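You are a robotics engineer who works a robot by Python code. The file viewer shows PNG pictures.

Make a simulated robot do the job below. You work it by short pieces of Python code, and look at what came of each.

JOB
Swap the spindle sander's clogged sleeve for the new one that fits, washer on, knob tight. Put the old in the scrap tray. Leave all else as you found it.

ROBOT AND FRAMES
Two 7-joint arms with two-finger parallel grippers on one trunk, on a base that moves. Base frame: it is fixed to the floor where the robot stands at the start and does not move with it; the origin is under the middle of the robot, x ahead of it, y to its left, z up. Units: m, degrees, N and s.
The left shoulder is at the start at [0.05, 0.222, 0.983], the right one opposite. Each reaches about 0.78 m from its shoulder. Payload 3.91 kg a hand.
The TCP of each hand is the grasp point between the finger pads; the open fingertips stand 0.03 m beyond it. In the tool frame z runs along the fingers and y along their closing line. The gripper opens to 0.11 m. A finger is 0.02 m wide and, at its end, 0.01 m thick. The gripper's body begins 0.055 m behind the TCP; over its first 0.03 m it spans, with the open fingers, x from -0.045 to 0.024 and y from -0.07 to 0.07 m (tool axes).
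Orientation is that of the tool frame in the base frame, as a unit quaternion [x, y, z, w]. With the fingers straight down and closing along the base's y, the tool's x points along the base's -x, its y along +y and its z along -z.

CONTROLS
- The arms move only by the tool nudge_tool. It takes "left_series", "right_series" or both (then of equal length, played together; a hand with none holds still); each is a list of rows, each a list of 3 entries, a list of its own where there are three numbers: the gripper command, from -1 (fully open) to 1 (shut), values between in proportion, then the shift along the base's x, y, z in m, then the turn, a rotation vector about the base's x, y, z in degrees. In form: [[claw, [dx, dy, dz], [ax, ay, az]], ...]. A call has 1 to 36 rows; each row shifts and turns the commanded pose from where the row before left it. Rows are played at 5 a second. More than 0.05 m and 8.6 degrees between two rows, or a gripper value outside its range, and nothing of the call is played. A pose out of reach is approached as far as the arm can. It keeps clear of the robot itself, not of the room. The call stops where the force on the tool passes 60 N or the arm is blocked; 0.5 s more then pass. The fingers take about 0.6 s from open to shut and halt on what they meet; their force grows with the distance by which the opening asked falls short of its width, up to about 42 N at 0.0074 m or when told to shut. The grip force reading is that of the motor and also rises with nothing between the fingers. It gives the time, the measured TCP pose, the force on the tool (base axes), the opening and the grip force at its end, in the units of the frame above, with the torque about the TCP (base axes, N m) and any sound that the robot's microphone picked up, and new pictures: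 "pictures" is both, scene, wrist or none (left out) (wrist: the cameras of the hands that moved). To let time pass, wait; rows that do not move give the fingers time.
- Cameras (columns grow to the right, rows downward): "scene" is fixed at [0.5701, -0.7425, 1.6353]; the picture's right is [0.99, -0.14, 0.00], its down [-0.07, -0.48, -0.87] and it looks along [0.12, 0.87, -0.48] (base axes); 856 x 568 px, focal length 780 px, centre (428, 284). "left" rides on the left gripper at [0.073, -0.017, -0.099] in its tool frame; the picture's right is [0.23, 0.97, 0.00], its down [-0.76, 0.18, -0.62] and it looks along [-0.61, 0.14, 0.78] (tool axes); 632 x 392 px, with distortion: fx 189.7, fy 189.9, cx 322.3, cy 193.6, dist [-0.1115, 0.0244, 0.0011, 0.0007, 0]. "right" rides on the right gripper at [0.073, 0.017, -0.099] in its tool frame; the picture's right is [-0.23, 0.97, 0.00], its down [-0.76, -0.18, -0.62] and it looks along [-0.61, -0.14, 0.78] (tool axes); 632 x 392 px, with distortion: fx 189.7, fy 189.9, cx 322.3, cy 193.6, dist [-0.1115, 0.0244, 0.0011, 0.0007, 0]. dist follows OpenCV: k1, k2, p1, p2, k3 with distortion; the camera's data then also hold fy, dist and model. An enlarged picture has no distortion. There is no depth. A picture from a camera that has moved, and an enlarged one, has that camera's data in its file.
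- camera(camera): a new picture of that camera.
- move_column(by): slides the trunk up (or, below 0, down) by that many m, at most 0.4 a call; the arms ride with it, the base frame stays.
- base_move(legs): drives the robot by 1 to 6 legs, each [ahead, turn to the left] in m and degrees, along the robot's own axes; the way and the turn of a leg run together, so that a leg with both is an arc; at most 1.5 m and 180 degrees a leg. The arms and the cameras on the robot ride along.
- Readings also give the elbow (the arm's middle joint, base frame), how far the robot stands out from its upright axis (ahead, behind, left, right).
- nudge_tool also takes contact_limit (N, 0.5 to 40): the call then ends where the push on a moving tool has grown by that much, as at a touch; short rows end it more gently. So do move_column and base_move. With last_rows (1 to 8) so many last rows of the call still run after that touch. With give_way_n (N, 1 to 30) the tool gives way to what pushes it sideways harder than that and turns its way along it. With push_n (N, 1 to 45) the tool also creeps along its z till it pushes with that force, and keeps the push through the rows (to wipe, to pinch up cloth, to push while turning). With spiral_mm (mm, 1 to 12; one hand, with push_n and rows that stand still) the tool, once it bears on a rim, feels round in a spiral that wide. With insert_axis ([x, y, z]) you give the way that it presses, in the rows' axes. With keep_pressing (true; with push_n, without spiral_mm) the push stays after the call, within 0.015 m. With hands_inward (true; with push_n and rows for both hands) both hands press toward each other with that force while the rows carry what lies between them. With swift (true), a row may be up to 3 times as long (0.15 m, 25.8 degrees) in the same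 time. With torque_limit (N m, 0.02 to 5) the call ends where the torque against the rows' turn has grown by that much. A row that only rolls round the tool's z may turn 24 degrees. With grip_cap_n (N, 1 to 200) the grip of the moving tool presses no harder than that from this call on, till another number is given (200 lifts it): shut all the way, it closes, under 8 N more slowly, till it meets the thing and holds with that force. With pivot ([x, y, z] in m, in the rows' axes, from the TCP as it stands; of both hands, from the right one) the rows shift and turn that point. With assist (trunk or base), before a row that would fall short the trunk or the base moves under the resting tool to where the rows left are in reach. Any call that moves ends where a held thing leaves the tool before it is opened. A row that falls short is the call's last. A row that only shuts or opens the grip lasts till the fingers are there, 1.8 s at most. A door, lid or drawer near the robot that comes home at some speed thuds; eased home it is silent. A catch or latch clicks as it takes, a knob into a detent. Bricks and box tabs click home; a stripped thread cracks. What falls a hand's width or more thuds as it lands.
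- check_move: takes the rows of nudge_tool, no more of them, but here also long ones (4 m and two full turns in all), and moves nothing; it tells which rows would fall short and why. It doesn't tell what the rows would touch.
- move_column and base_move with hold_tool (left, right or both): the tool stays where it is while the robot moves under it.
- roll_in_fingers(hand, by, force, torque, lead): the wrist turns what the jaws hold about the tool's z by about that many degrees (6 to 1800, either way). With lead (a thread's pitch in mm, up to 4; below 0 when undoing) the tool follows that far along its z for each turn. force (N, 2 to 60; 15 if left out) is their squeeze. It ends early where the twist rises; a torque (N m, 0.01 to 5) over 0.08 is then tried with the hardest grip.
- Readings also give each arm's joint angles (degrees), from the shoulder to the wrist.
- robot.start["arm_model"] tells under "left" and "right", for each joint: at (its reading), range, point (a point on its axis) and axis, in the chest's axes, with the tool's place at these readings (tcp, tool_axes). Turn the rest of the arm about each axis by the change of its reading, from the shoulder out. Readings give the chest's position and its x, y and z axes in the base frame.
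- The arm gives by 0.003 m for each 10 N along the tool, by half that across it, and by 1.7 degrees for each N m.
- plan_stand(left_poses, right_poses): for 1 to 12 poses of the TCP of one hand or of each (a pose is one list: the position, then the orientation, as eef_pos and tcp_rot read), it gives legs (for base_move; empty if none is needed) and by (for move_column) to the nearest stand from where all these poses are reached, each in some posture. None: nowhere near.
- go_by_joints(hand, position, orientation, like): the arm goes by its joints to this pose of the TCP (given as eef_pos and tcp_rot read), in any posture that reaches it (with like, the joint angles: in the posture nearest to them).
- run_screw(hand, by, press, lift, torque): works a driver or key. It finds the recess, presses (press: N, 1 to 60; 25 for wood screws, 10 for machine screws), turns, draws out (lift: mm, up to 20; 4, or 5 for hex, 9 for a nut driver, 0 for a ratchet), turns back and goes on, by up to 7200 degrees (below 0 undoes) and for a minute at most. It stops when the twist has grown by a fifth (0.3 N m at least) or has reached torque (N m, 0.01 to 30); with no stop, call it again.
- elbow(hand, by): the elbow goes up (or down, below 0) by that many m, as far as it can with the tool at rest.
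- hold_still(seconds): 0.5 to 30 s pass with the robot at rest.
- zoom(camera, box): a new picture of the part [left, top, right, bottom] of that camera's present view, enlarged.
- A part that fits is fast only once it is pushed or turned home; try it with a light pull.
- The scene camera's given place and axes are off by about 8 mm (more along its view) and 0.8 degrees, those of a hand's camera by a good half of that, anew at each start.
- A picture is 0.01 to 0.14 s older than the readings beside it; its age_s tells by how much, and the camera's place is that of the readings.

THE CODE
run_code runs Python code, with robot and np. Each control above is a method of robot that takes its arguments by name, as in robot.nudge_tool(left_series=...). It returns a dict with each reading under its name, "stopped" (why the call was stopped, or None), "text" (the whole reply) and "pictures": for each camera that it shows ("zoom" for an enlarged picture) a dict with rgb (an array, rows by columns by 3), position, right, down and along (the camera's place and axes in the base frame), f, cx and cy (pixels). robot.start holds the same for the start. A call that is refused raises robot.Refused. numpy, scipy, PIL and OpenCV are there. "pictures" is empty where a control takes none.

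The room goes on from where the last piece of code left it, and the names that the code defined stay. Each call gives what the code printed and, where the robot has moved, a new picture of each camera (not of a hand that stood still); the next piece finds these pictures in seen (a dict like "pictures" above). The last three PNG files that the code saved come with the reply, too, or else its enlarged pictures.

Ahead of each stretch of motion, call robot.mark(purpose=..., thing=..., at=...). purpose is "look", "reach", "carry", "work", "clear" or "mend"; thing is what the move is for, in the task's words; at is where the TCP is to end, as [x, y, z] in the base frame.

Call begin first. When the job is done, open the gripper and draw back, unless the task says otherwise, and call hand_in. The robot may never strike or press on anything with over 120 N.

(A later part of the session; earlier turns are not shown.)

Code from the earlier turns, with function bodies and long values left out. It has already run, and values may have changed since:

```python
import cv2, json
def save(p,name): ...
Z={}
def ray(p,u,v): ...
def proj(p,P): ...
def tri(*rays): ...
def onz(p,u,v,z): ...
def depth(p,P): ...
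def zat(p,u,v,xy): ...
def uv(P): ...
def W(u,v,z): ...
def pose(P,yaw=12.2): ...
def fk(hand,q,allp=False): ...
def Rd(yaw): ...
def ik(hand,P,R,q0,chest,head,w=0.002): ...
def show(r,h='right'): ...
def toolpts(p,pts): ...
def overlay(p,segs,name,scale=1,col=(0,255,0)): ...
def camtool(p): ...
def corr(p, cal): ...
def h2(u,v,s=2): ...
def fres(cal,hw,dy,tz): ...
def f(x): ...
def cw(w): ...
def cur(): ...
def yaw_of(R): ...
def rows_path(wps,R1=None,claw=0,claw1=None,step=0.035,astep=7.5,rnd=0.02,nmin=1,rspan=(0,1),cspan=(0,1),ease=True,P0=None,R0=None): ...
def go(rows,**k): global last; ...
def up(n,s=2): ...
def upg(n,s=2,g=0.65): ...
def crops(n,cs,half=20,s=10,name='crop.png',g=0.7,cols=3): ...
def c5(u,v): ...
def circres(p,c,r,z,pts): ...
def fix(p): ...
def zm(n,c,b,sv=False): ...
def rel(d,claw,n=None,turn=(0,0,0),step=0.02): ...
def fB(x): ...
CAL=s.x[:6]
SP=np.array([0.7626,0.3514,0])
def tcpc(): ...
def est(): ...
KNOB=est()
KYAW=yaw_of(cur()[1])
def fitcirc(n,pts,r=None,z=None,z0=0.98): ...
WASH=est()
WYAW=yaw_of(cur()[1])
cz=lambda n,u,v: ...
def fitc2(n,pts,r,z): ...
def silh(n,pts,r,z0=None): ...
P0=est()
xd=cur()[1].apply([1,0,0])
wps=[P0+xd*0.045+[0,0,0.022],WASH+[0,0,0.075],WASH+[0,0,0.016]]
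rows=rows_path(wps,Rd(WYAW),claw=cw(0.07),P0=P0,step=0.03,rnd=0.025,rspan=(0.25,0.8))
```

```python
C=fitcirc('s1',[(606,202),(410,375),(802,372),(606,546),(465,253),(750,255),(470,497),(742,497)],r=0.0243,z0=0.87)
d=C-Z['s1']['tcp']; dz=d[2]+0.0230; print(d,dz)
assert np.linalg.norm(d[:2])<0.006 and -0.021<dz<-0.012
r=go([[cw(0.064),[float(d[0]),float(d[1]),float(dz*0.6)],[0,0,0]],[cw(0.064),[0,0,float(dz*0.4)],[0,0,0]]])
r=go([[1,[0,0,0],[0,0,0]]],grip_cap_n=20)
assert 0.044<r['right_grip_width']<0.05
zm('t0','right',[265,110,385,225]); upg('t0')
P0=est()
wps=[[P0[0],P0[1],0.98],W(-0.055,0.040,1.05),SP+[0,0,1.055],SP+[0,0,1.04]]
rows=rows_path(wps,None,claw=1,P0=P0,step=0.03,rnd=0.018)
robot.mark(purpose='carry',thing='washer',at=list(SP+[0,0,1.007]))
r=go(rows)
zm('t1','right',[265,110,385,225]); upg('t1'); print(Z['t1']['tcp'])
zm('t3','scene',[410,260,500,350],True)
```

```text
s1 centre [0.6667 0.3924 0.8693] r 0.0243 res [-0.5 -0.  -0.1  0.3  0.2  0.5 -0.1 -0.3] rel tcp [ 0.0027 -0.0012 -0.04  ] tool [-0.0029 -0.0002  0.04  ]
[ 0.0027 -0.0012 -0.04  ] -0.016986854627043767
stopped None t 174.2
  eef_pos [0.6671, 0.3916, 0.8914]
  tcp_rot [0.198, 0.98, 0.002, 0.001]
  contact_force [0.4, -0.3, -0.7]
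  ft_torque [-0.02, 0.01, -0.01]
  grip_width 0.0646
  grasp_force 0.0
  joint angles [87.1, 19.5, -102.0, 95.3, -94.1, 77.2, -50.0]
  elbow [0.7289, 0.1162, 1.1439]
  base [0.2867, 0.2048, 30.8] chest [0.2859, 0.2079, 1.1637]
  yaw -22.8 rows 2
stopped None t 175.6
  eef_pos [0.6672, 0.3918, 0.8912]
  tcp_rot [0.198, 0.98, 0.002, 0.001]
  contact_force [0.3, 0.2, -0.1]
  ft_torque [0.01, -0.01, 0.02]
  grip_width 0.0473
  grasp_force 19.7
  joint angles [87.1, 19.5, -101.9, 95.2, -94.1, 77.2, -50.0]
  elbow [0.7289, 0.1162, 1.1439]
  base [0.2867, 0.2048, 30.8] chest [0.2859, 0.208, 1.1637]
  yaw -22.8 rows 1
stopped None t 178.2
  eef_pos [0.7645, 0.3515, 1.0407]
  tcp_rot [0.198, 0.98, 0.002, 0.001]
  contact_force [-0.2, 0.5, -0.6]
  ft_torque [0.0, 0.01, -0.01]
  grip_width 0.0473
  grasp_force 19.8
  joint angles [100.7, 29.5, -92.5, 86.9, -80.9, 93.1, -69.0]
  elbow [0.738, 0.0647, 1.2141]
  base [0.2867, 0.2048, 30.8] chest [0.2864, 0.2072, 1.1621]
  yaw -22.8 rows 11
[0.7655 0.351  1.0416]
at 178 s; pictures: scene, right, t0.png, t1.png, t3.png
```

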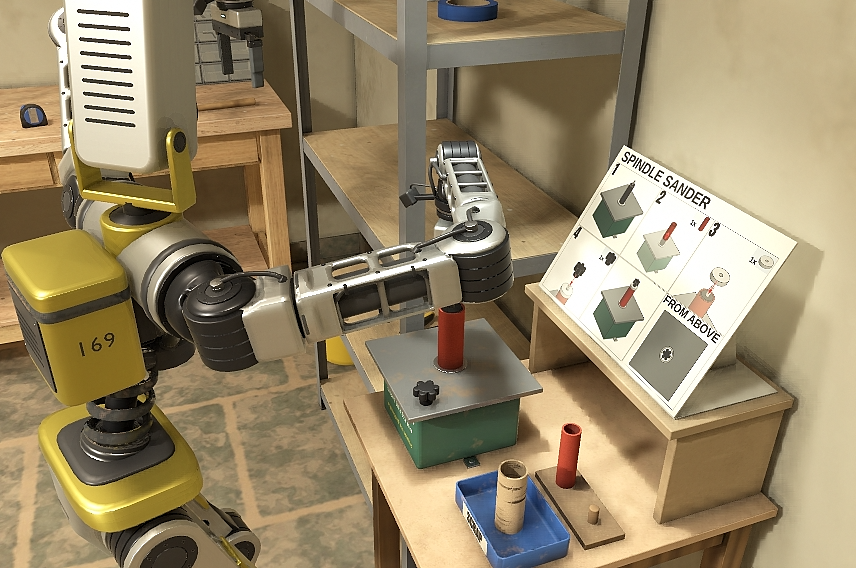

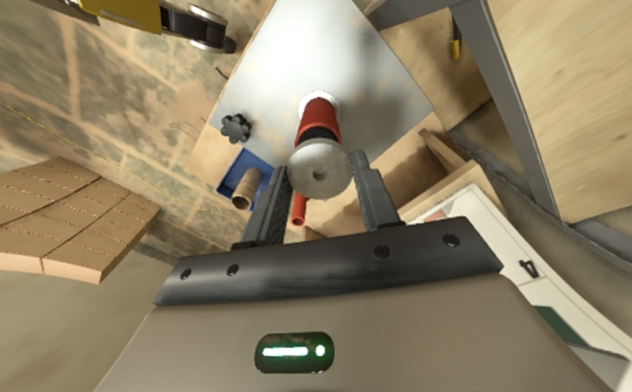

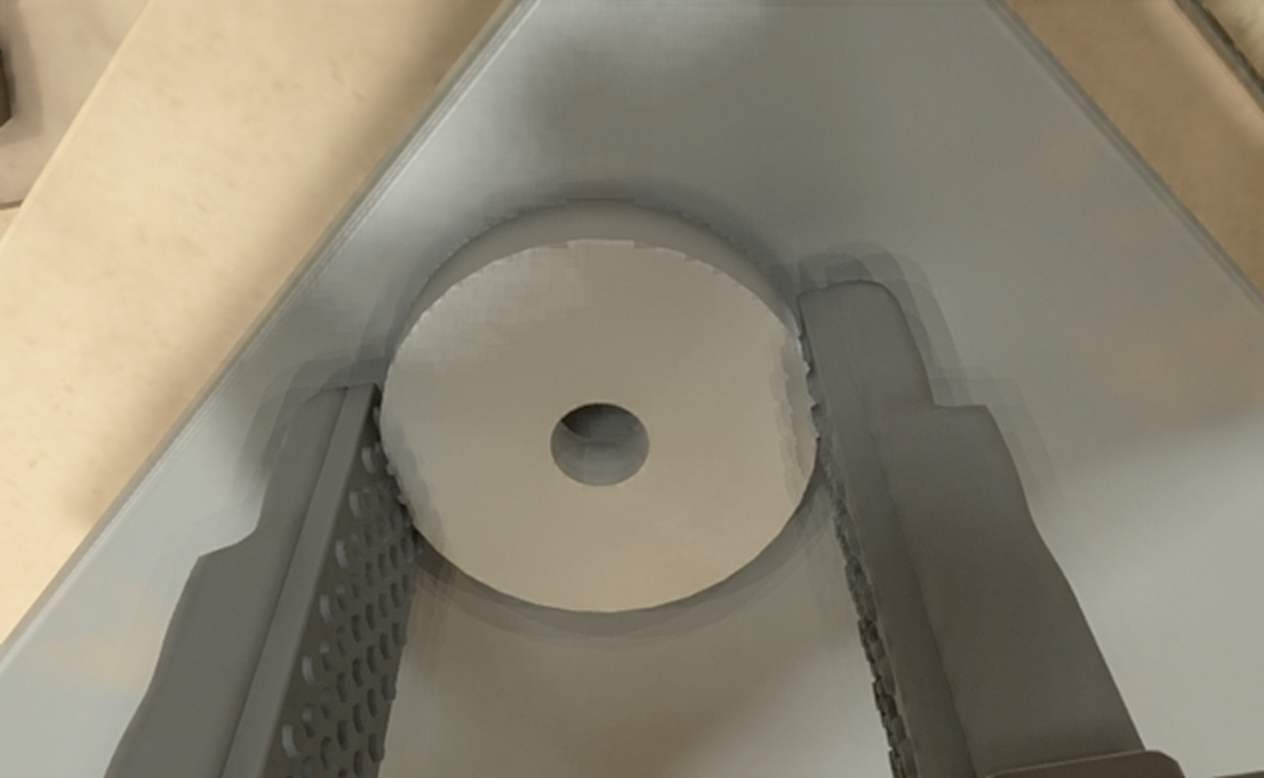

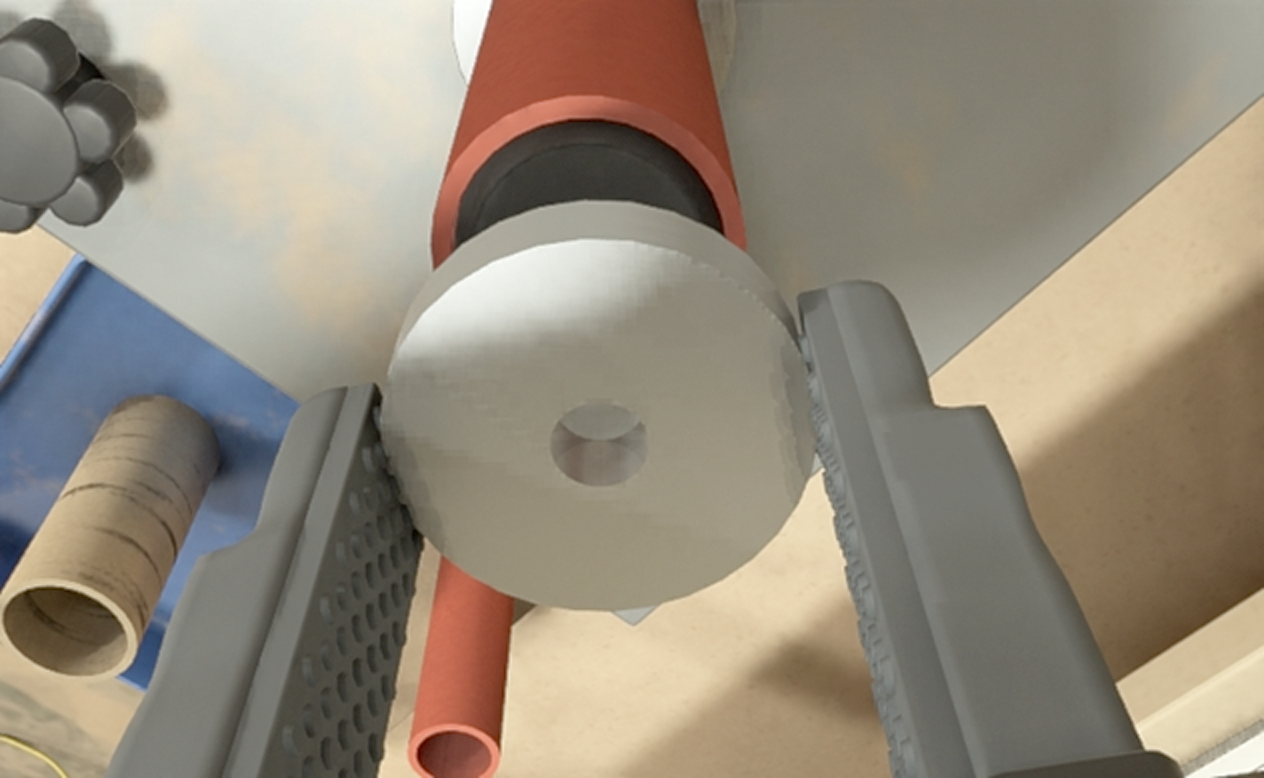

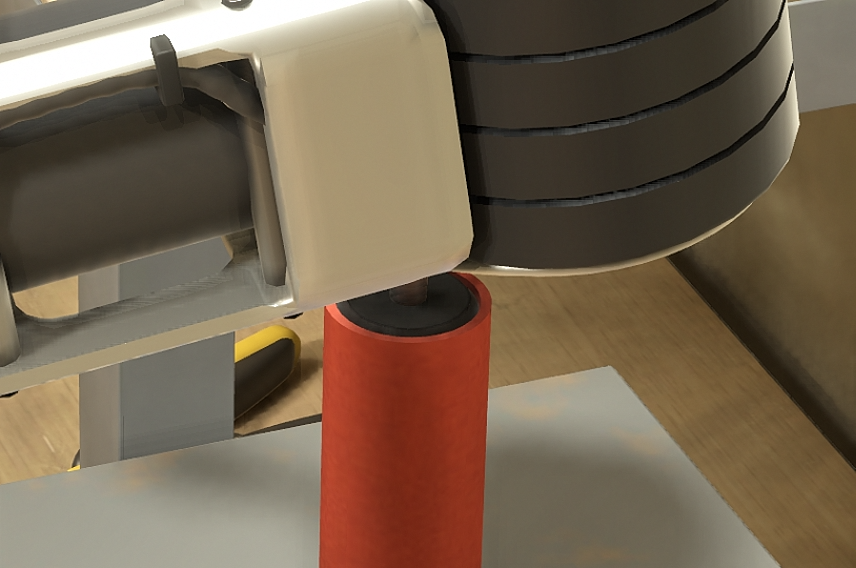

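```python
Cw=fitcirc('t1',[(600,239),(381,420),(818,430),(605,610),(435,300),(762,298),(447,558),(765,552)],r=0.0243,z0=1.02)
fitcirc('t1',[(600,403),(550,445),(648,445),(600,486)],z=Cw[2])
so=[(588,95),(431,245),(746,240),(470,148),(705,145)]
si=[(588,119),(455,245),(723,235),(490,165),(688,165)]
A=fitcirc('t1',so,r=0.02194,z0=0.97); B=fitcirc('t1',si,r=0.01905,z0=0.97)
for z in (0.972,0.9735): fitc2('t1',so,0.02194,z); fitc2('t1',si,0.01905,z)
im=(255*(Z['t1']['rgb']/255.)**0.6).astype(np.uint8)[30:150,200:390]
save(cv2.resize(im,None,fx=6,fy=6,interpolation=cv2.INTER_CUBIC),'c2.png')
zm('t2','right',[285,85,355,150]); upg('t2')
```

```text
t1 centre [0.7651 0.3514 1.0197] r 0.0243 res [-0.6  0.  -0.8 -1.   0.5  0.3  0.1  1.4] rel tcp [-0.0005  0.0004 -0.0219] tool [0.0006 0.0001 0.0219]
t1 centre [0.765  0.3512 1.0197] r 0.00546 res [ 0. -0. -0.  0.] rel tcp [-0.0005  0.0002 -0.0219] tool [ 0.0005 -0.0001  0.0219]
t1 centre [0.7629 0.3508 0.9732] r 0.02194 res [ 0.4  0.3 -0.1 -0.6  0. ] rel tcp [-0.0027 -0.0001 -0.0685] tool [ 0.0024 -0.0015  0.0684]
t1 centre [0.7641 0.35   0.9698] r 0.01905 res [ 1.1  0.4  0.2 -1.  -0.7] rel tcp [-0.0014 -0.001  -0.0718] tool [ 0.001  -0.0018  0.0718]
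t1 centre [0.7631 0.3506] z 0.972 res [ 0.2  0.9  0.4 -0.6  0.1] rel [-0.0024 -0.0003]
t1 centre [0.7636 0.3504] z 0.972 res [ 1.4 -0.4 -0.5 -1.  -0.8] rel [-0.002  -0.0006]
t1 centre [0.7628 0.3509] z 0.9735 res [ 0.5  0.2 -0.3 -0.6 -0. ] rel [-0.0027 -0.0001]
t1 centre [0.7632 0.3507] z 0.9735 res [ 1.6 -0.9 -1.  -1.  -0.9] rel [-0.0023 -0.0003]
at 178 s; pictures: c2.png, t2.png
```

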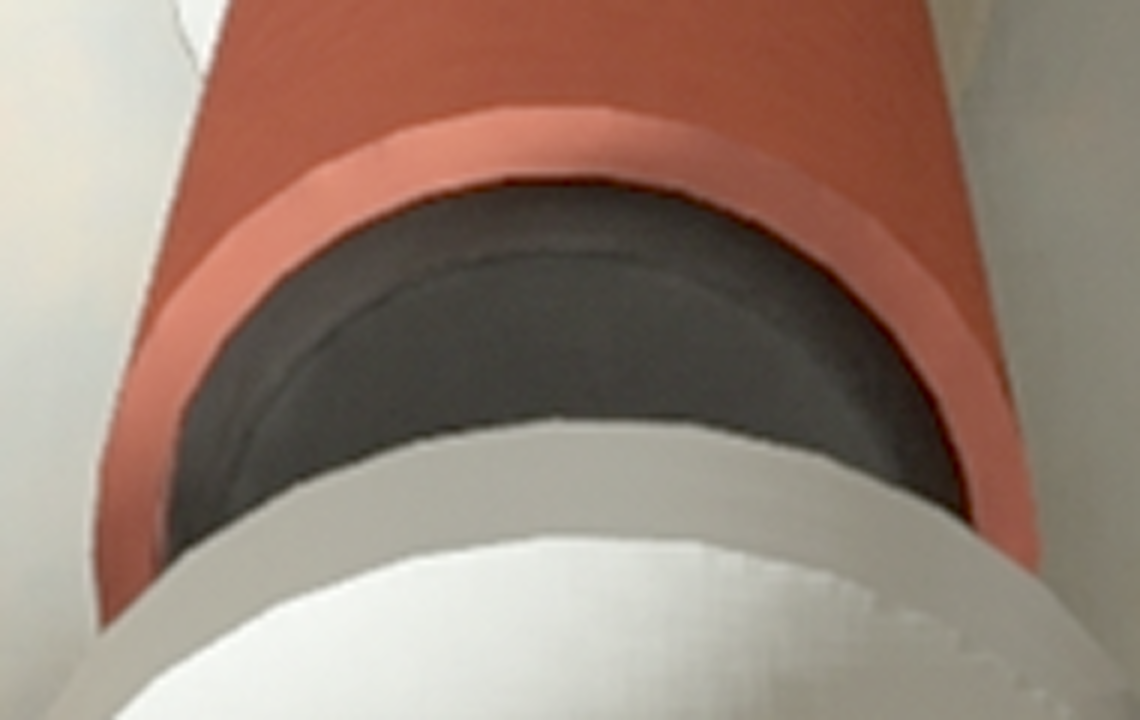

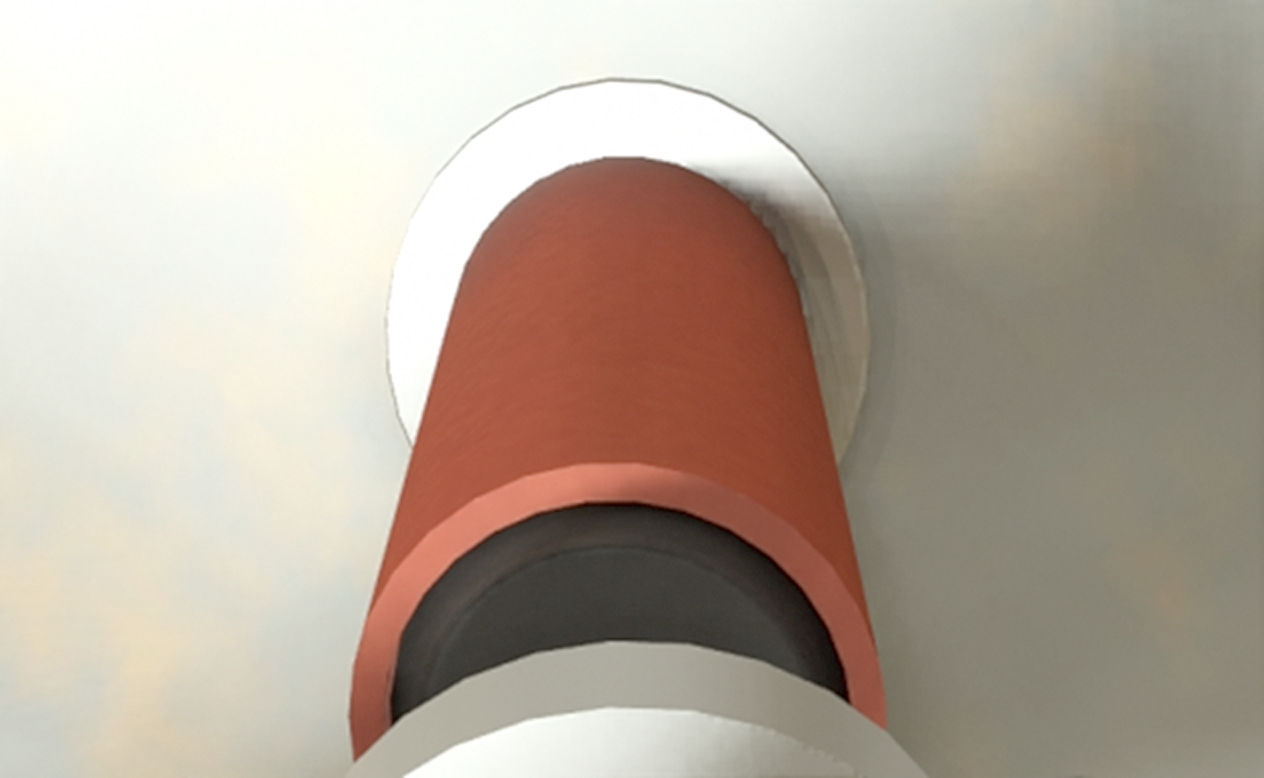

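```python
r=go([[1,[-0.0019,-0.0006,-0.005],[0,0,0]],[1,[0,0,-0.004],[0,0,0]]])
zm('u1','right',[265,110,385,225]); upg('u1'); print(Z['u1']['tcp'])
```

```text
stopped None t 179.0
  eef_pos [0.7623, 0.3511, 1.0307]
  tcp_rot [0.198, 0.98, 0.002, 0.0]
  contact_force [-0.2, 0.0, -0.6]
  ft_torque [0.01, -0.01, -0.03]
  grip_width 0.0473
  grasp_force 19.8
  joint angles [99.9, 29.7, -92.9, 87.9, -81.5, 92.2, -68.3]
  elbow [0.7363, 0.0629, 1.2053]
  base [0.2867, 0.2048, 30.8] chest [0.2864, 0.2072, 1.1621]
  yaw -22.8 rows 2
[0.7626 0.3512 1.0312]
at 179 s; pictures: scene, right, u1.png
```

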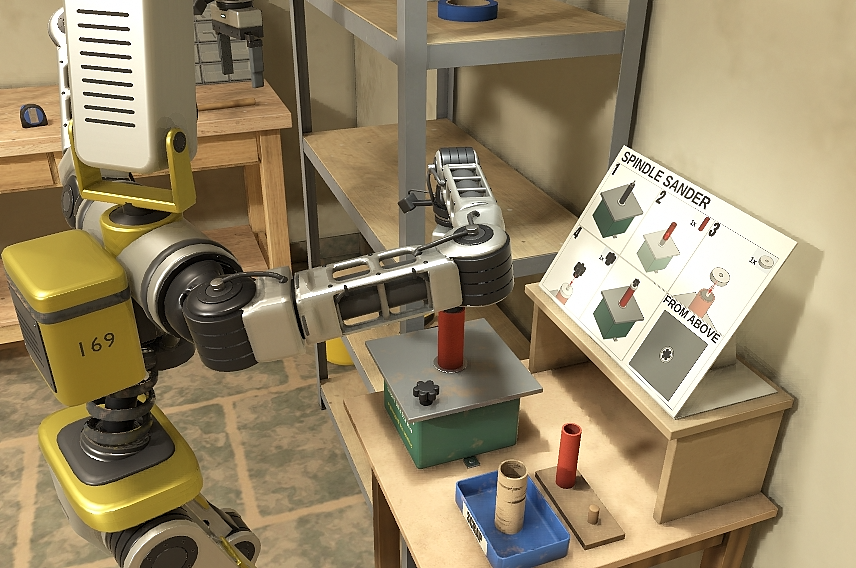

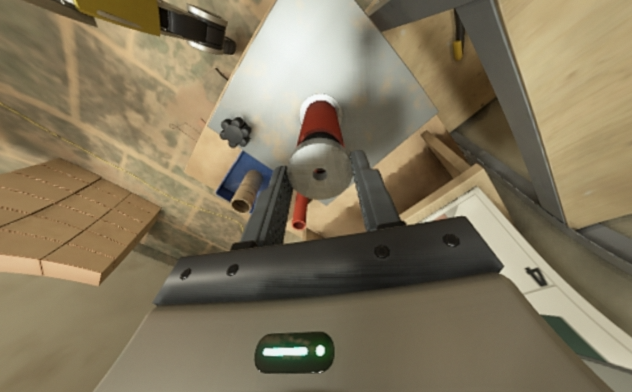

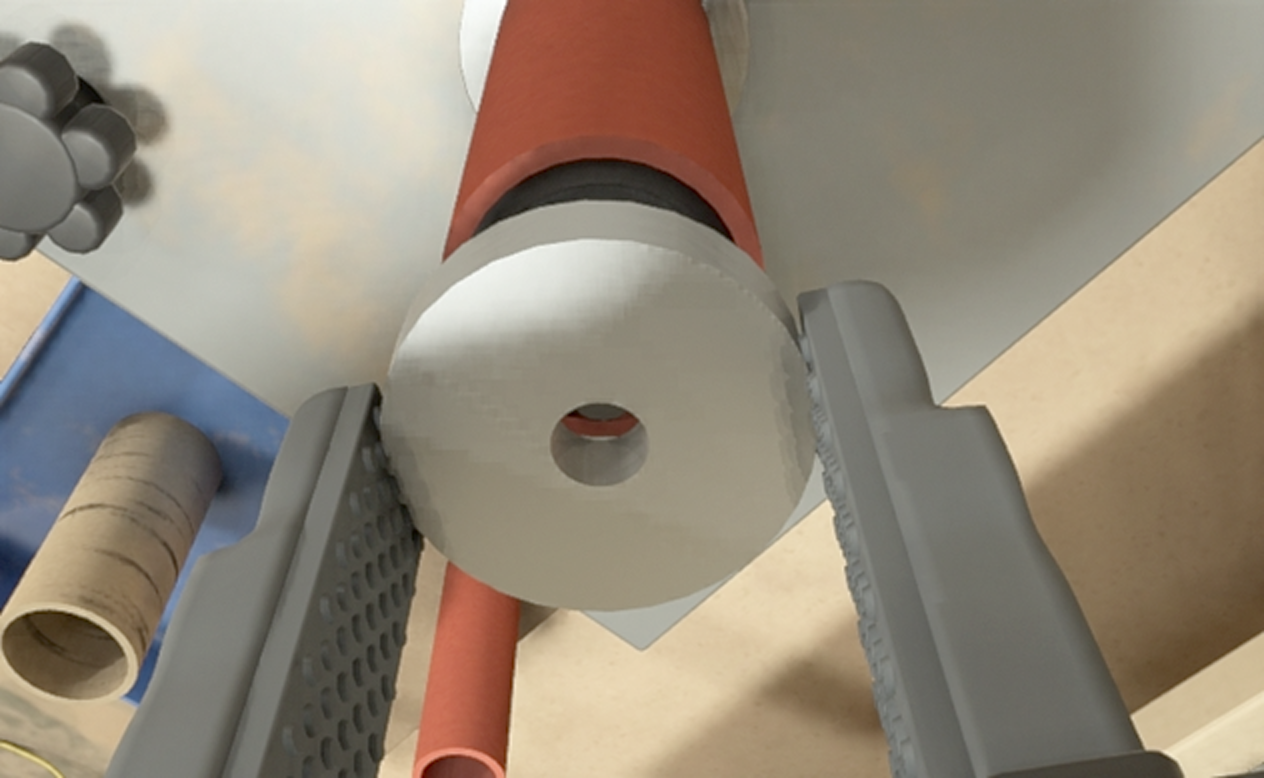

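```python
c=fitc2('u1',[(603,134),(490,178),(716,178),(455,225),(750,222)],0.02194,0.973)
c2=fitc2('u1',[(603,158),(500,200),(708,202),(600,437)],0.01905,0.973)
e=(c-Z['u1']['tcp'][:2])-np.array([-0.0005,0.0003]); print(e)
assert np.linalg.norm(e)<0.0015
e=e*0.7
rows=[[1,[float(e[0]),float(e[1]),-0.001],[0,0,0]]]+rel([0,0,-0.030],1,12)
r=go(rows,contact_limit=4)
zm('v1','right',[265,110,385,225]); upg('v1'); print(Z['v1']['tcp'])
```

```text
u1 centre [0.7624 0.3518] z 0.973 res [ 0.9 -0.2 -0.3 -0.6 -0.6] rel [-0.0002  0.0006]
u1 centre [0.7629 0.3513] z 0.973 res [3.3 1.8 1.9 6.9] rel [0.0003 0.0001]
[0.0003 0.0003]
stopped stopped in row 8 (right hand): the force on the tool changed by as much as was asked; the commanded pose now lies on the row's line, as far along as the tool got t 181.2
  eef_pos [0.7635, 0.3505, 1.0177]
  tcp_rot [0.198, 0.98, 0.002, 0.0]
  contact_force [-1.2, -0.5, 0.3]
  ft_torque [-0.03, 0.01, -0.02]
  grip_width 0.0473
  grasp_force 19.8
  joint angles [98.4, 29.8, -93.5, 88.2, -82.7, 90.8, -68.3]
  elbow [0.7373, 0.0628, 1.1982]
  base [0.2867, 0.2048, 30.8] chest [0.2863, 0.2071, 1.162]
  yaw -22.8 rows 13
[0.7634 0.3519 1.0182]
at 181 s; pictures: scene, right, v1.png
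```

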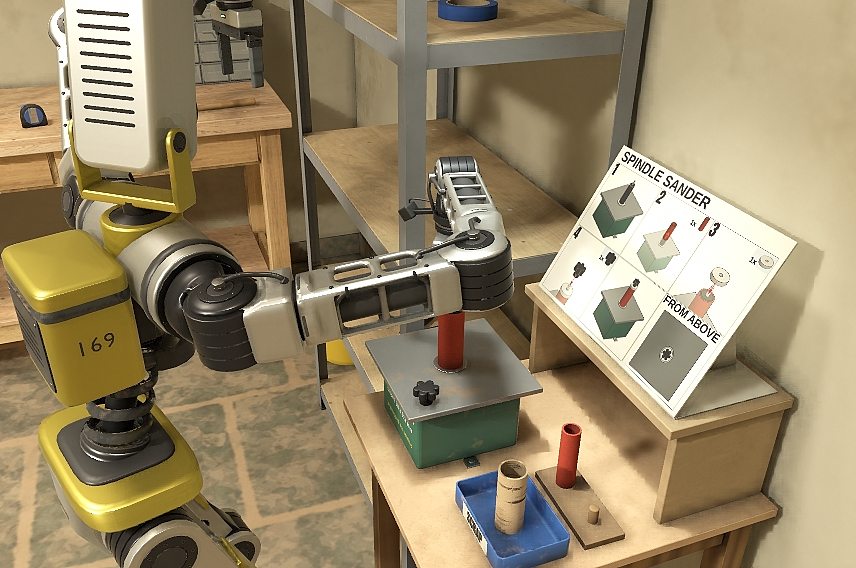

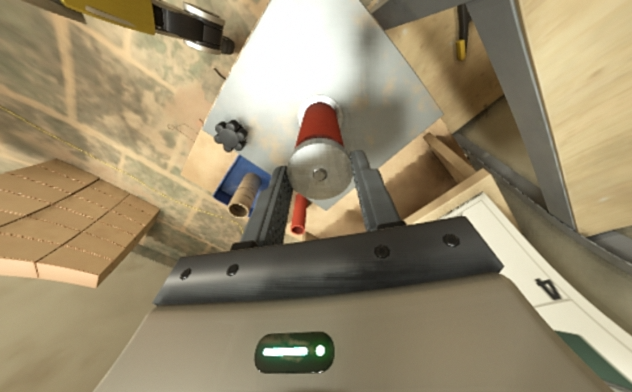

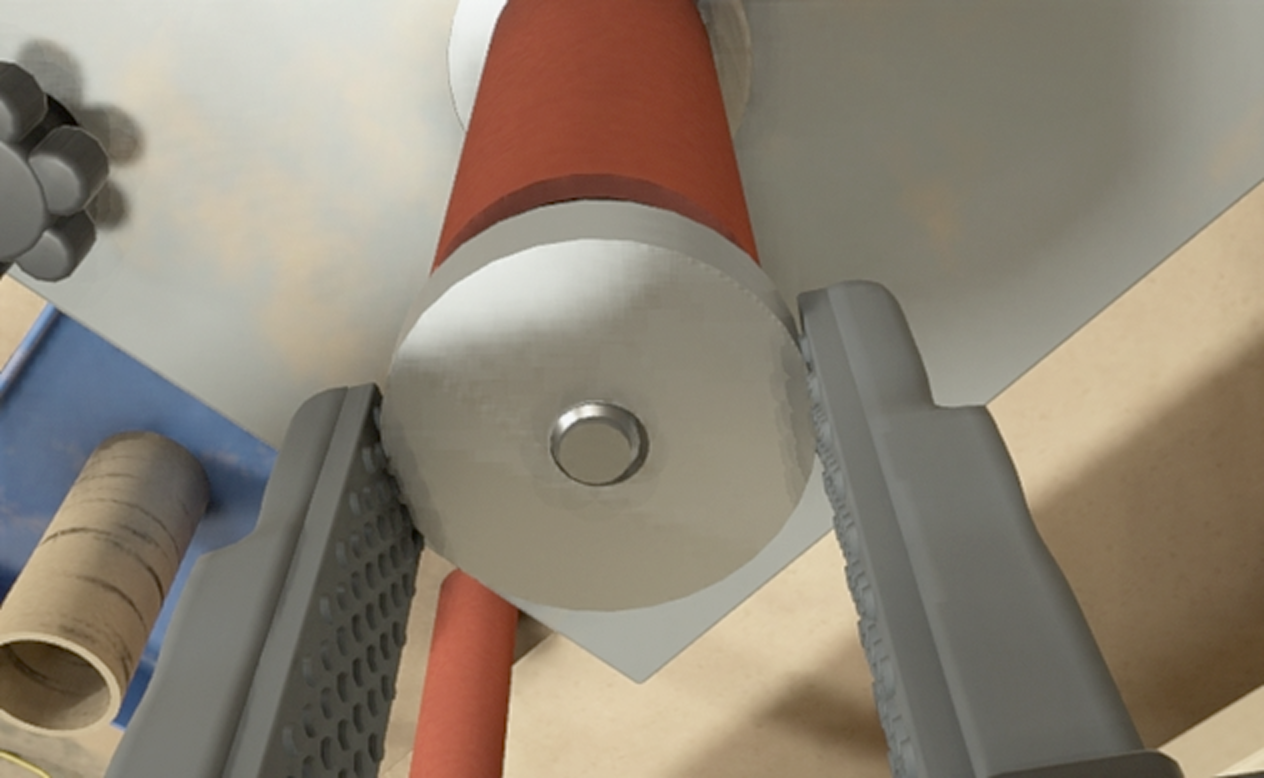

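```python
rows=[[1,[-0.0007,-0.0002,0],[0,0,0]]]+rel([0,0,-0.018],1,9)
r=go(rows,contact_limit=5)
zm('v2','right',[265,110,385,225]); upg('v2'); print(Z['v2']['tcp'])
```

```text
stopped stopped in row 10 (right hand): the force on the tool changed by as much as was asked; the commanded pose now lies on the row's line, as far along as the tool got t 183.7
  eef_pos [0.762, 0.3501, 1.0066]
  tcp_rot [0.198, 0.98, 0.002, 0.001]
  contact_force [-0.1, 0.6, -0.1]
  ft_torque [0.01, -0.07, -0.01]
  grip_width 0.0473
  grasp_force 19.7
  joint angles [97.3, 30.0, -93.9, 88.9, -83.8, 89.6, -67.9]
  elbow [0.7386, 0.0611, 1.1963]
  base [0.2867, 0.2048, 30.8] chest [0.2864, 0.2072, 1.1621]
  yaw -22.8 rows 10
[0.7619 0.3511 1.0053]
at 184 s; pictures: scene, right, v2.png
```

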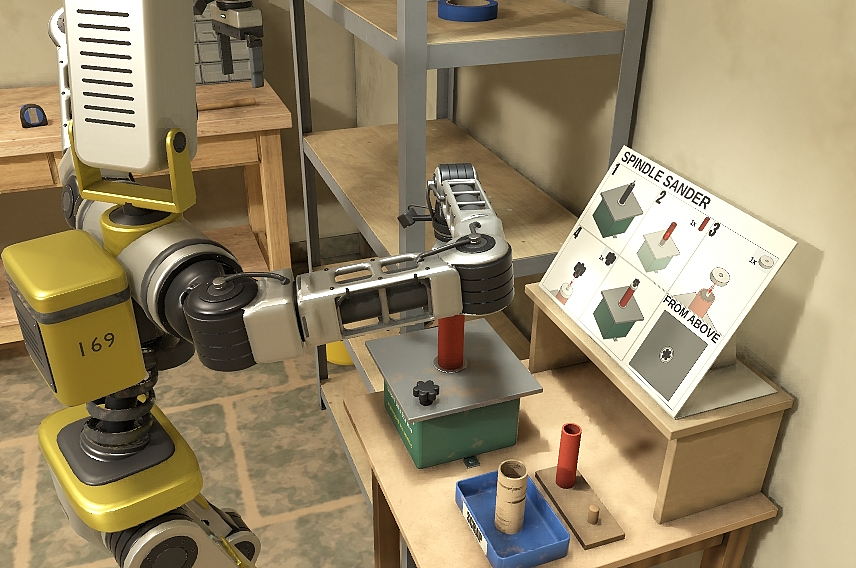

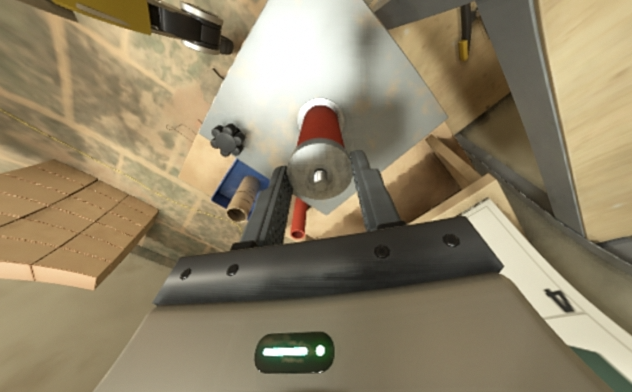

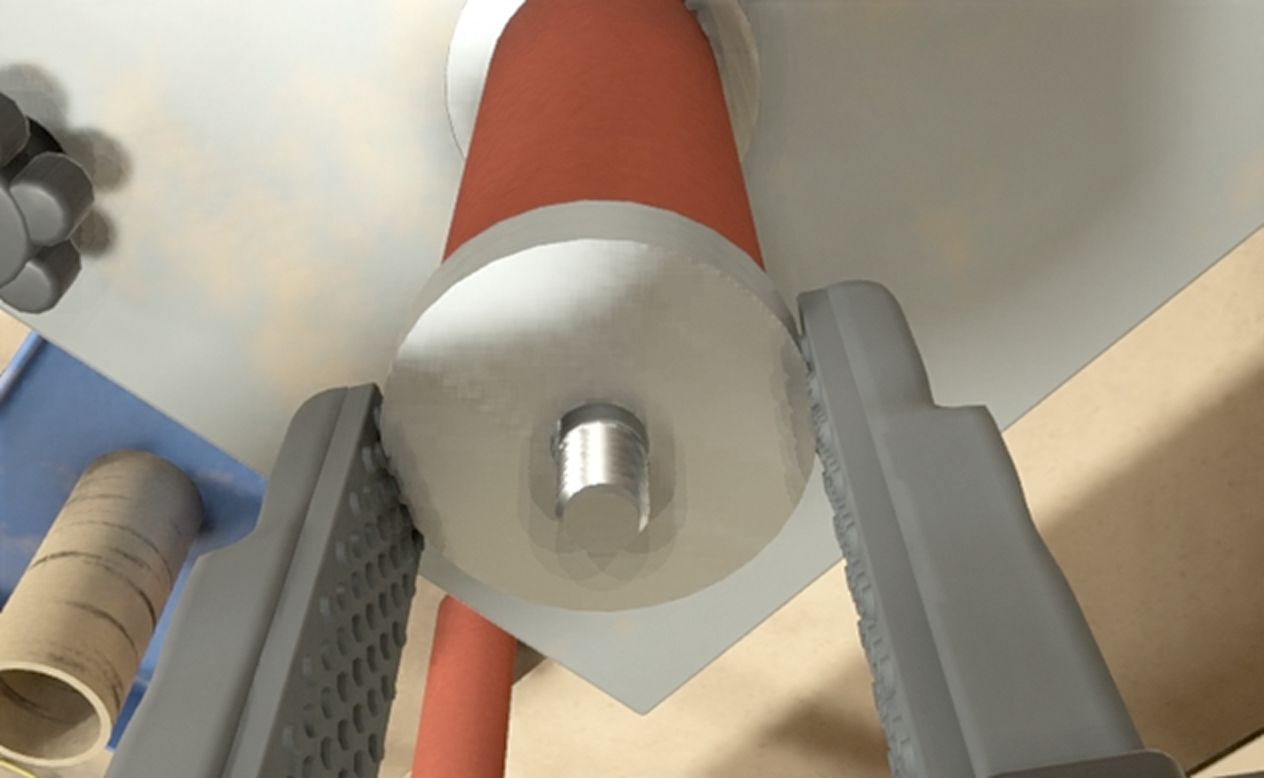

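```python
robot.mark(purpose='clear',thing='washer',at=list(est()))
r=go([[cw(0.064),[0,0,0],[0,0,0]]])
P0=est()
wps=[[P0[0],P0[1],1.05],W(-0.055,-0.06,1.045),KNOB+[0,0,0.085],KNOB+[0,0,0.022]]
rows=rows_path(wps,Rd(KYAW),claw=cw(0.064),claw1=cw(0.058),P0=P0,step=0.03,rnd=0.02,rspan=(0.04,0.72),astep=8.4,cspan=(0.4,0.6))
print(robot.check_move(right_series=rows)['text'])
robot.mark(purpose='reach',thing='knob',at=list(KNOB))
r=go(rows)
zm('w1','right',[265,110,385,225]); upg('w1'); print(Z['w1']['tcp'])
```

```text
stopped None t 184.3
  eef_pos [0.7607, 0.3519, 1.0065]
  tcp_rot [0.198, 0.98, 0.002, 0.001]
  contact_force [-0.5, -0.5, 0.5]
  ft_torque [0.03, -0.03, 0.02]
  grip_width 0.0644
  grasp_force 0.1
  joint angles [97.3, 30.0, -93.9, 89.1, -83.8, 89.6, -67.7]
  elbow [0.7386, 0.0611, 1.1963]
  base [0.2867, 0.2048, 30.8] chest [0.2864, 0.2072, 1.1621]
  yaw -22.8 rows 1
every row is in reach
stopped None t 188.6
  eef_pos [0.705, 0.2492, 0.9211]
  tcp_rot [-0.502, 0.865, -0.003, 0.0]
  contact_force [-0.7, 0.7, -0.5]
  ft_torque [0.02, -0.02, -0.05]
  grip_width 0.0585
  grasp_force 0.0
  joint angles [86.2, 49.2, -95.7, 117.2, -96.3, 83.9, -141.2]
  elbow [0.7299, -0.0318, 1.1438]
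  base [0.2867, 0.2048, 30.8] chest [0.2854, 0.2074, 1.1612]
  yaw 60.3 rows 19
[0.7046 0.249  0.9205]
at 189 s; pictures: scene, right, w1.png
```

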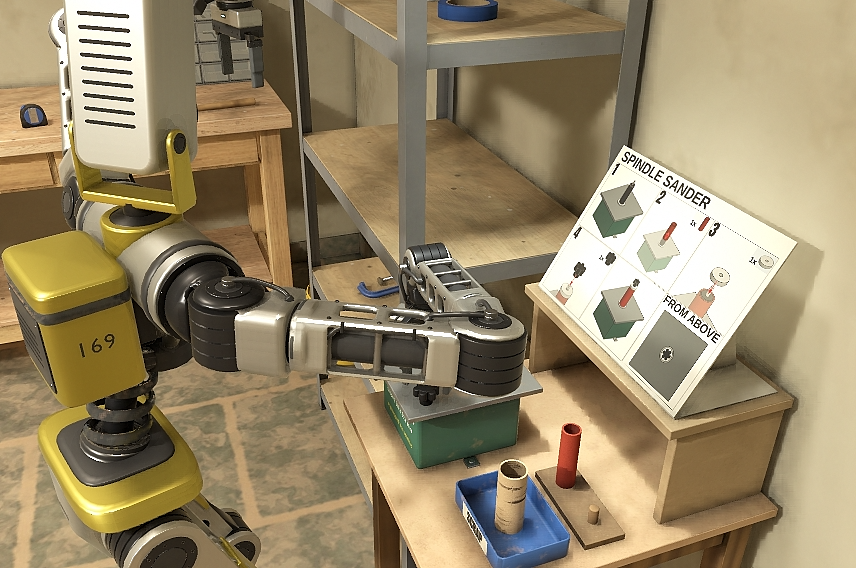

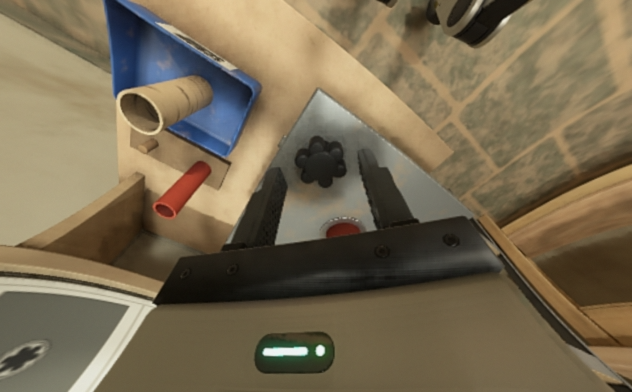

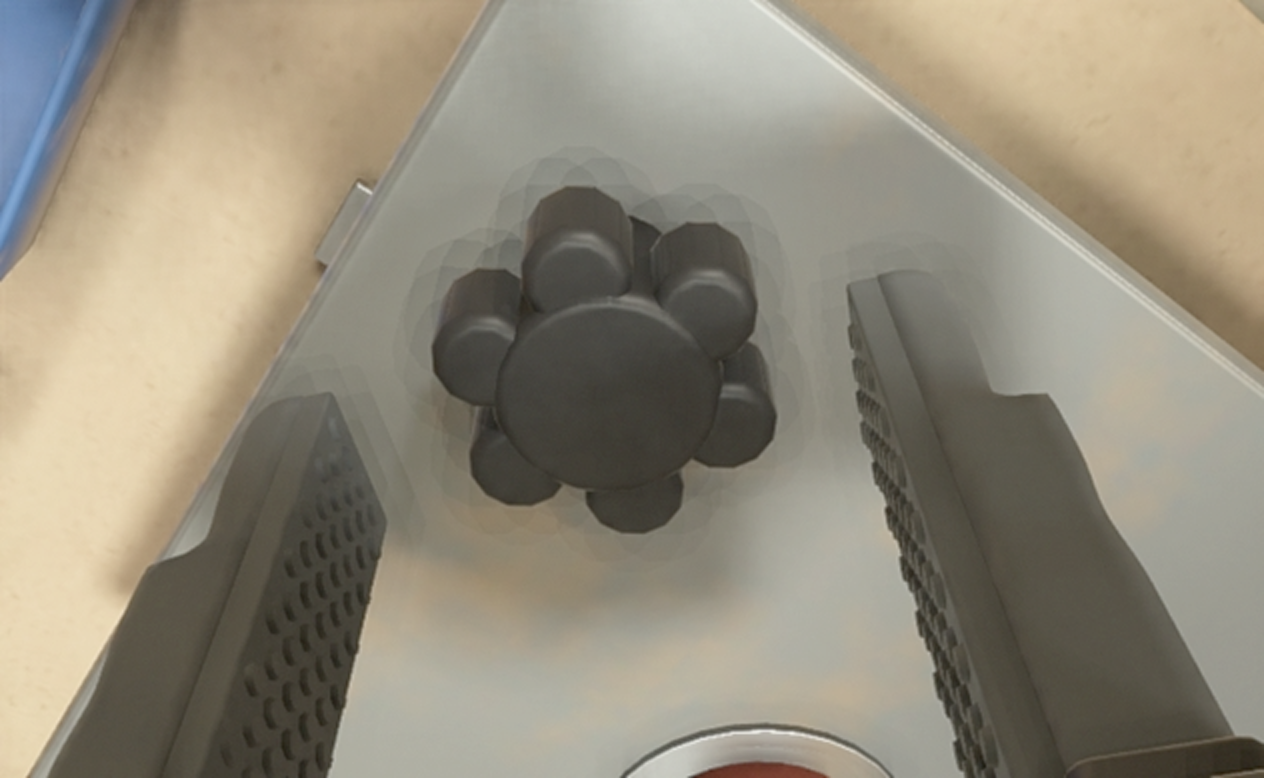

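```python
p=corr(Z['w1'],CAL); K=onz(p,*h2(608,393),0.8872); d=K-p['tcp']; print(K,d)
assert np.linalg.norm(d[:2])<0.004
dz=d[2]+0.011
r=go([[cw(0.058),[float(d[0]),float(d[1]),float(dz*0.6)],[0,0,0]],[cw(0.058),[0,0,float(dz*0.4)],[0,0,0]]])
r=go([[1,[0,0,0],[0,0,0]]],grip_cap_n=22)
assert 0.035<r['right_grip_width']<0.041
zm('x0','right',[265,110,385,225]); upg('x0')
P0=est()
wps=[[P0[0],P0[1],0.985],W(-0.05,-0.055,1.058),SP+[0,0,1.062],SP+[0,0,1.046]]
rows=rows_path(wps,Rd(60),claw=1,P0=P0,step=0.03,rnd=0.018)
robot.mark(purpose='carry',thing='knob',at=list(SP+[0,0,1.032]))
r=go(rows)
zm('x1','right',[265,110,385,225]); upg('x1'); print(Z['x1']['tcp'])
zm('x3','scene',[410,260,500,350],True)
```

```text
[0.7038 0.2489 0.8872] [-0.0008 -0.     -0.0333]
stopped None t 189.5
  eef_pos [0.705, 0.2487, 0.8974]
  tcp_rot [-0.502, 0.865, -0.003, 0.0]
  contact_force [0.5, 0.5, -0.1]
  ft_torque [-0.02, 0.01, 0.01]
  grip_width 0.0585
  grasp_force 0.0
  joint angles [83.5, 48.6, -97.8, 116.0, -99.7, 80.8, -141.2]
  elbow [0.7318, -0.0328, 1.1384]
  base [0.2867, 0.2048, 30.8] chest [0.2856, 0.2073, 1.1646]
  yaw 60.3 rows 2
stopped None t 190.6
  eef_pos [0.7057, 0.2484, 0.8969]
  tcp_rot [-0.502, 0.865, -0.003, 0.0]
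  contact_force [0.1, -0.5, 0.2]
  ft_torque [0.0, -0.03, 0.0]
  grip_width 0.0383
  grasp_force 18.6
  joint angles [83.4, 48.6, -97.8, 115.9, -99.8, 80.7, -141.2]
  elbow [0.7318, -0.0328, 1.1384]
  base [0.2867, 0.2048, 30.8] chest [0.2855, 0.2073, 1.1645]
  yaw 60.3 rows 1
stopped None t 193.2
  eef_pos [0.7625, 0.3508, 1.0462]
  tcp_rot [-0.497, 0.868, 0.001, 0.001]
  contact_force [-0.6, -0.3, -0.5]
  ft_torque [0.0, 0.0, -0.03]
  grip_width 0.0382
  grasp_force 19.3
  joint angles [98.3, 29.2, -88.0, 87.0, -83.1, 96.3, -150.8]
  elbow [0.737, 0.067, 1.2023]
  base [0.2867, 0.2048, 30.8] chest [0.2867, 0.2074, 1.1619]
  yaw 59.6 rows 11
[0.7625 0.3515 1.0459]
at 193 s; pictures: scene, right, x0.png, x1.png, x3.png
```

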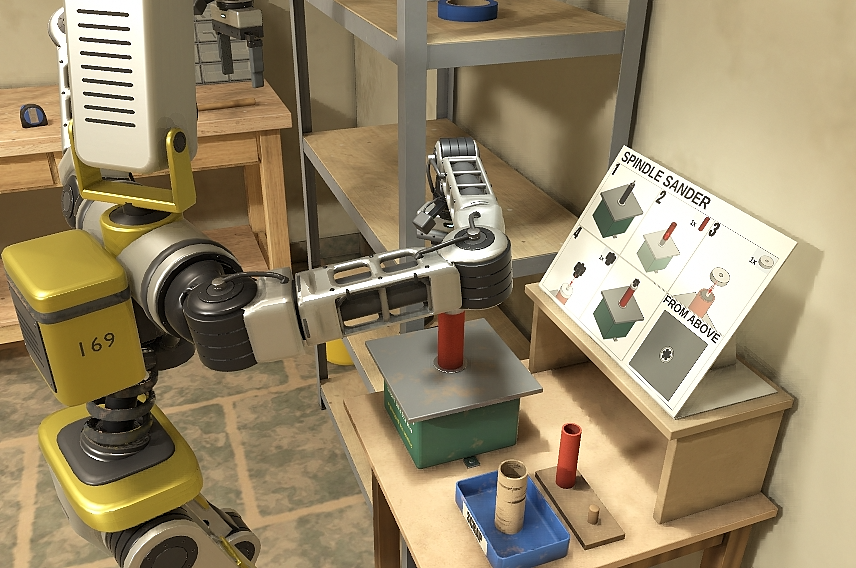

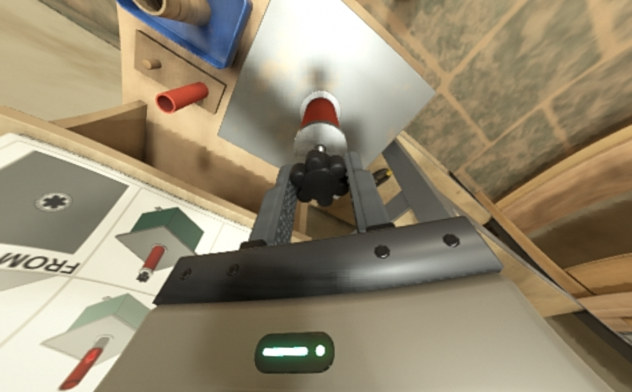

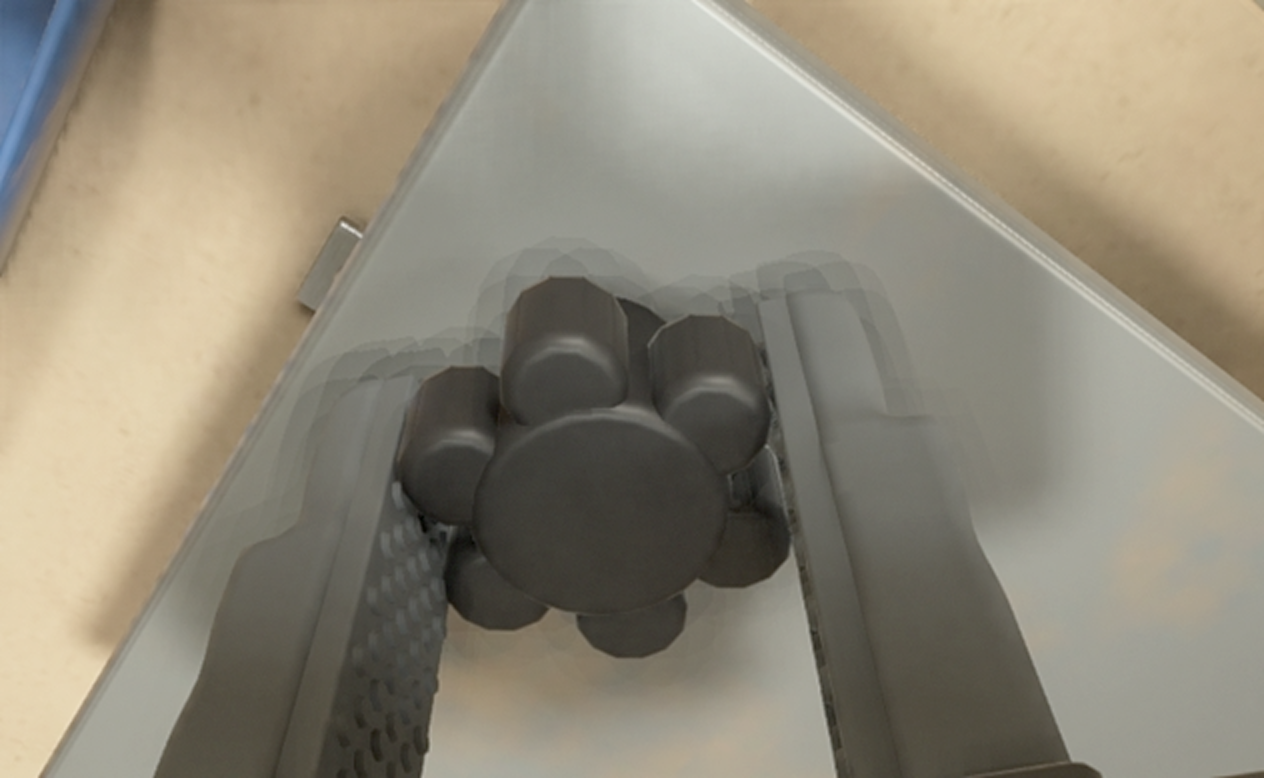

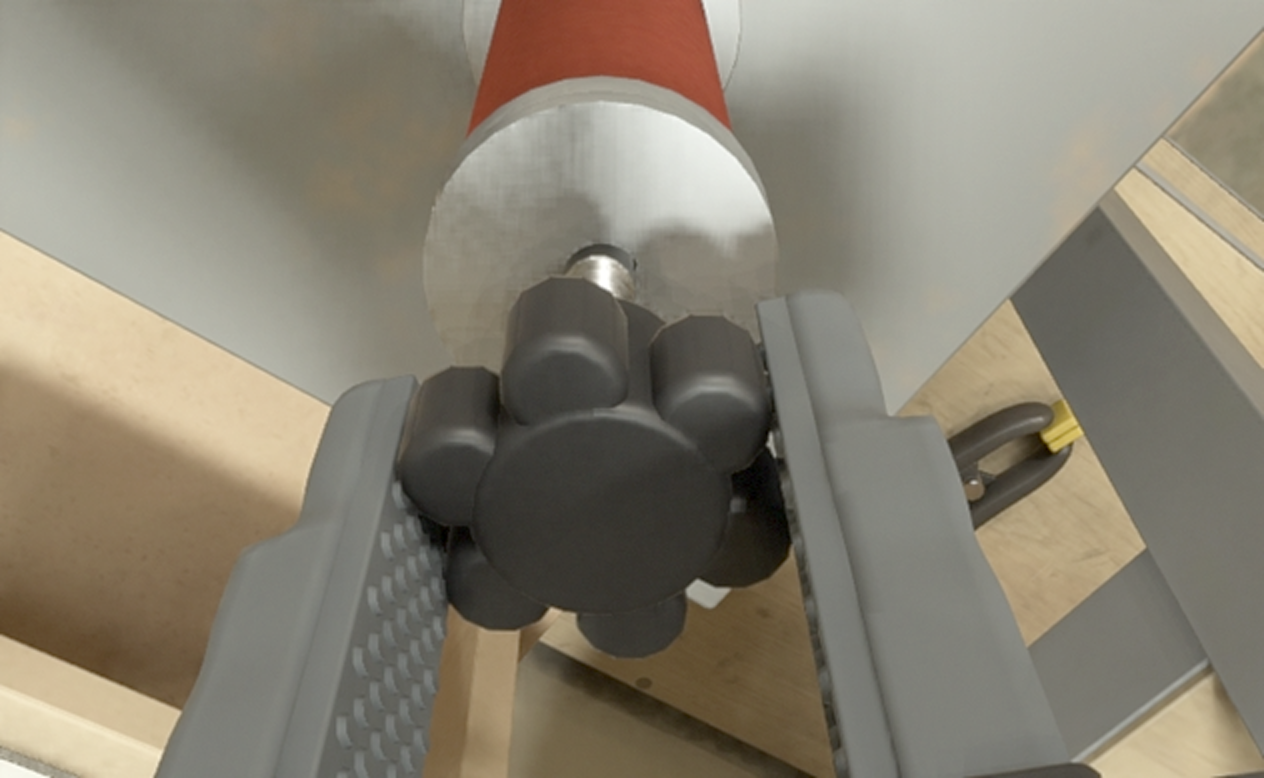

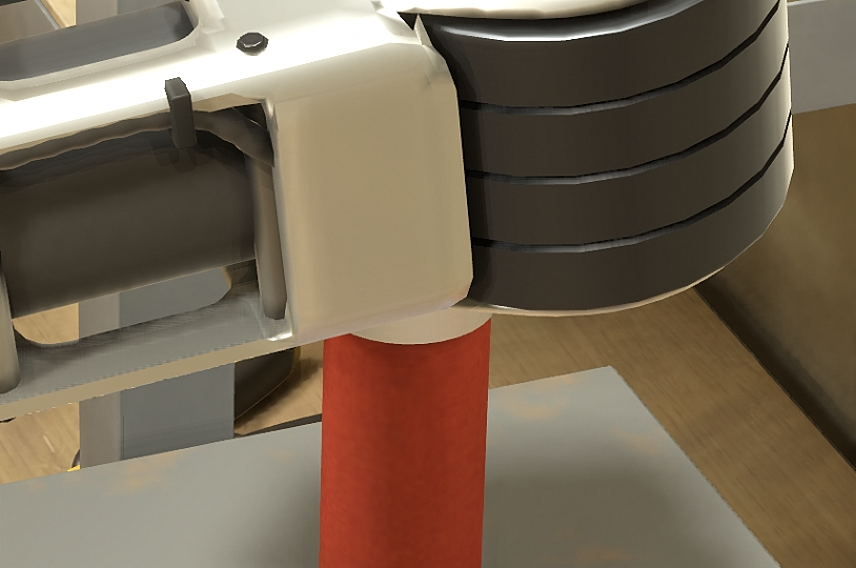

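```python
c=fitc2('x1',[(598,101),(423,265),(777,262),(470,150),(730,152)],0.0243,0.9835)
fitcirc('x1',[(598,101),(423,265),(777,262),(470,150),(730,152)],r=0.0243,z0=0.98)
h=fitc2('x1',[(601,243),(566,268),(637,268)],0.0054,0.9835)
p=corr(Z['x1'],CAL); K=onz(p,*h2(602,511),p['tcp'][2]-0.0108); print('knob',K)
e=c-K[:2]; print(e); assert np.linalg.norm(e)<0.003
rows=[[1,[float(e[0]),float(e[1]),-0.004],[0,0,0]]]+rel([0,0,-0.016],1,8)
r=go(rows,contact_limit=4)
zm('y1','right',[265,110,385,225]); upg('y1'); print(Z['y1']['tcp'])
```

```text
x1 centre [0.7621 0.3506] z 0.9835 res [-0.5 -0.9 -0.7  0.5  0.3] rel [-0.0004 -0.0009]
x1 centre [0.7624 0.3509 0.9822] r 0.0243 res [-0.7 -0.2 -0.1  0.6  0.4] rel tcp [-0.0001 -0.0006 -0.0637] tool [ 0.0008 -0.0003  0.0637]
x1 centre [0.762  0.3508] z 0.9835 res [ 0.6 -0.7 -0.7] rel [-0.0005 -0.0007]
knob [0.7627 0.352  1.0351]
[-0.0006 -0.0014]
stopped stopped in row 9 (right hand): the force on the tool changed by as much as was asked; the commanded pose now lies on the row's line, as far along as the tool got t 195.6
  eef_pos [0.761, 0.3503, 1.0272]
  tcp_rot [-0.498, 0.867, 0.002, 0.001]
  contact_force [1.1, 3.4, 1.6]
  ft_torque [0.1, 0.04, 0.02]
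  grip_width 0.0382
  grasp_force 18.6
  joint angles [96.4, 29.9, -88.7, 88.3, -84.6, 94.3, -150.5]
  elbow [0.7378, 0.0642, 1.1917]
  base [0.2867, 0.2048, 30.8] chest [0.2866, 0.2078, 1.1618]
  yaw 59.7 rows 9
[0.7608 0.3516 1.028 ]
at 196 s; pictures: scene, right, y1.png
```

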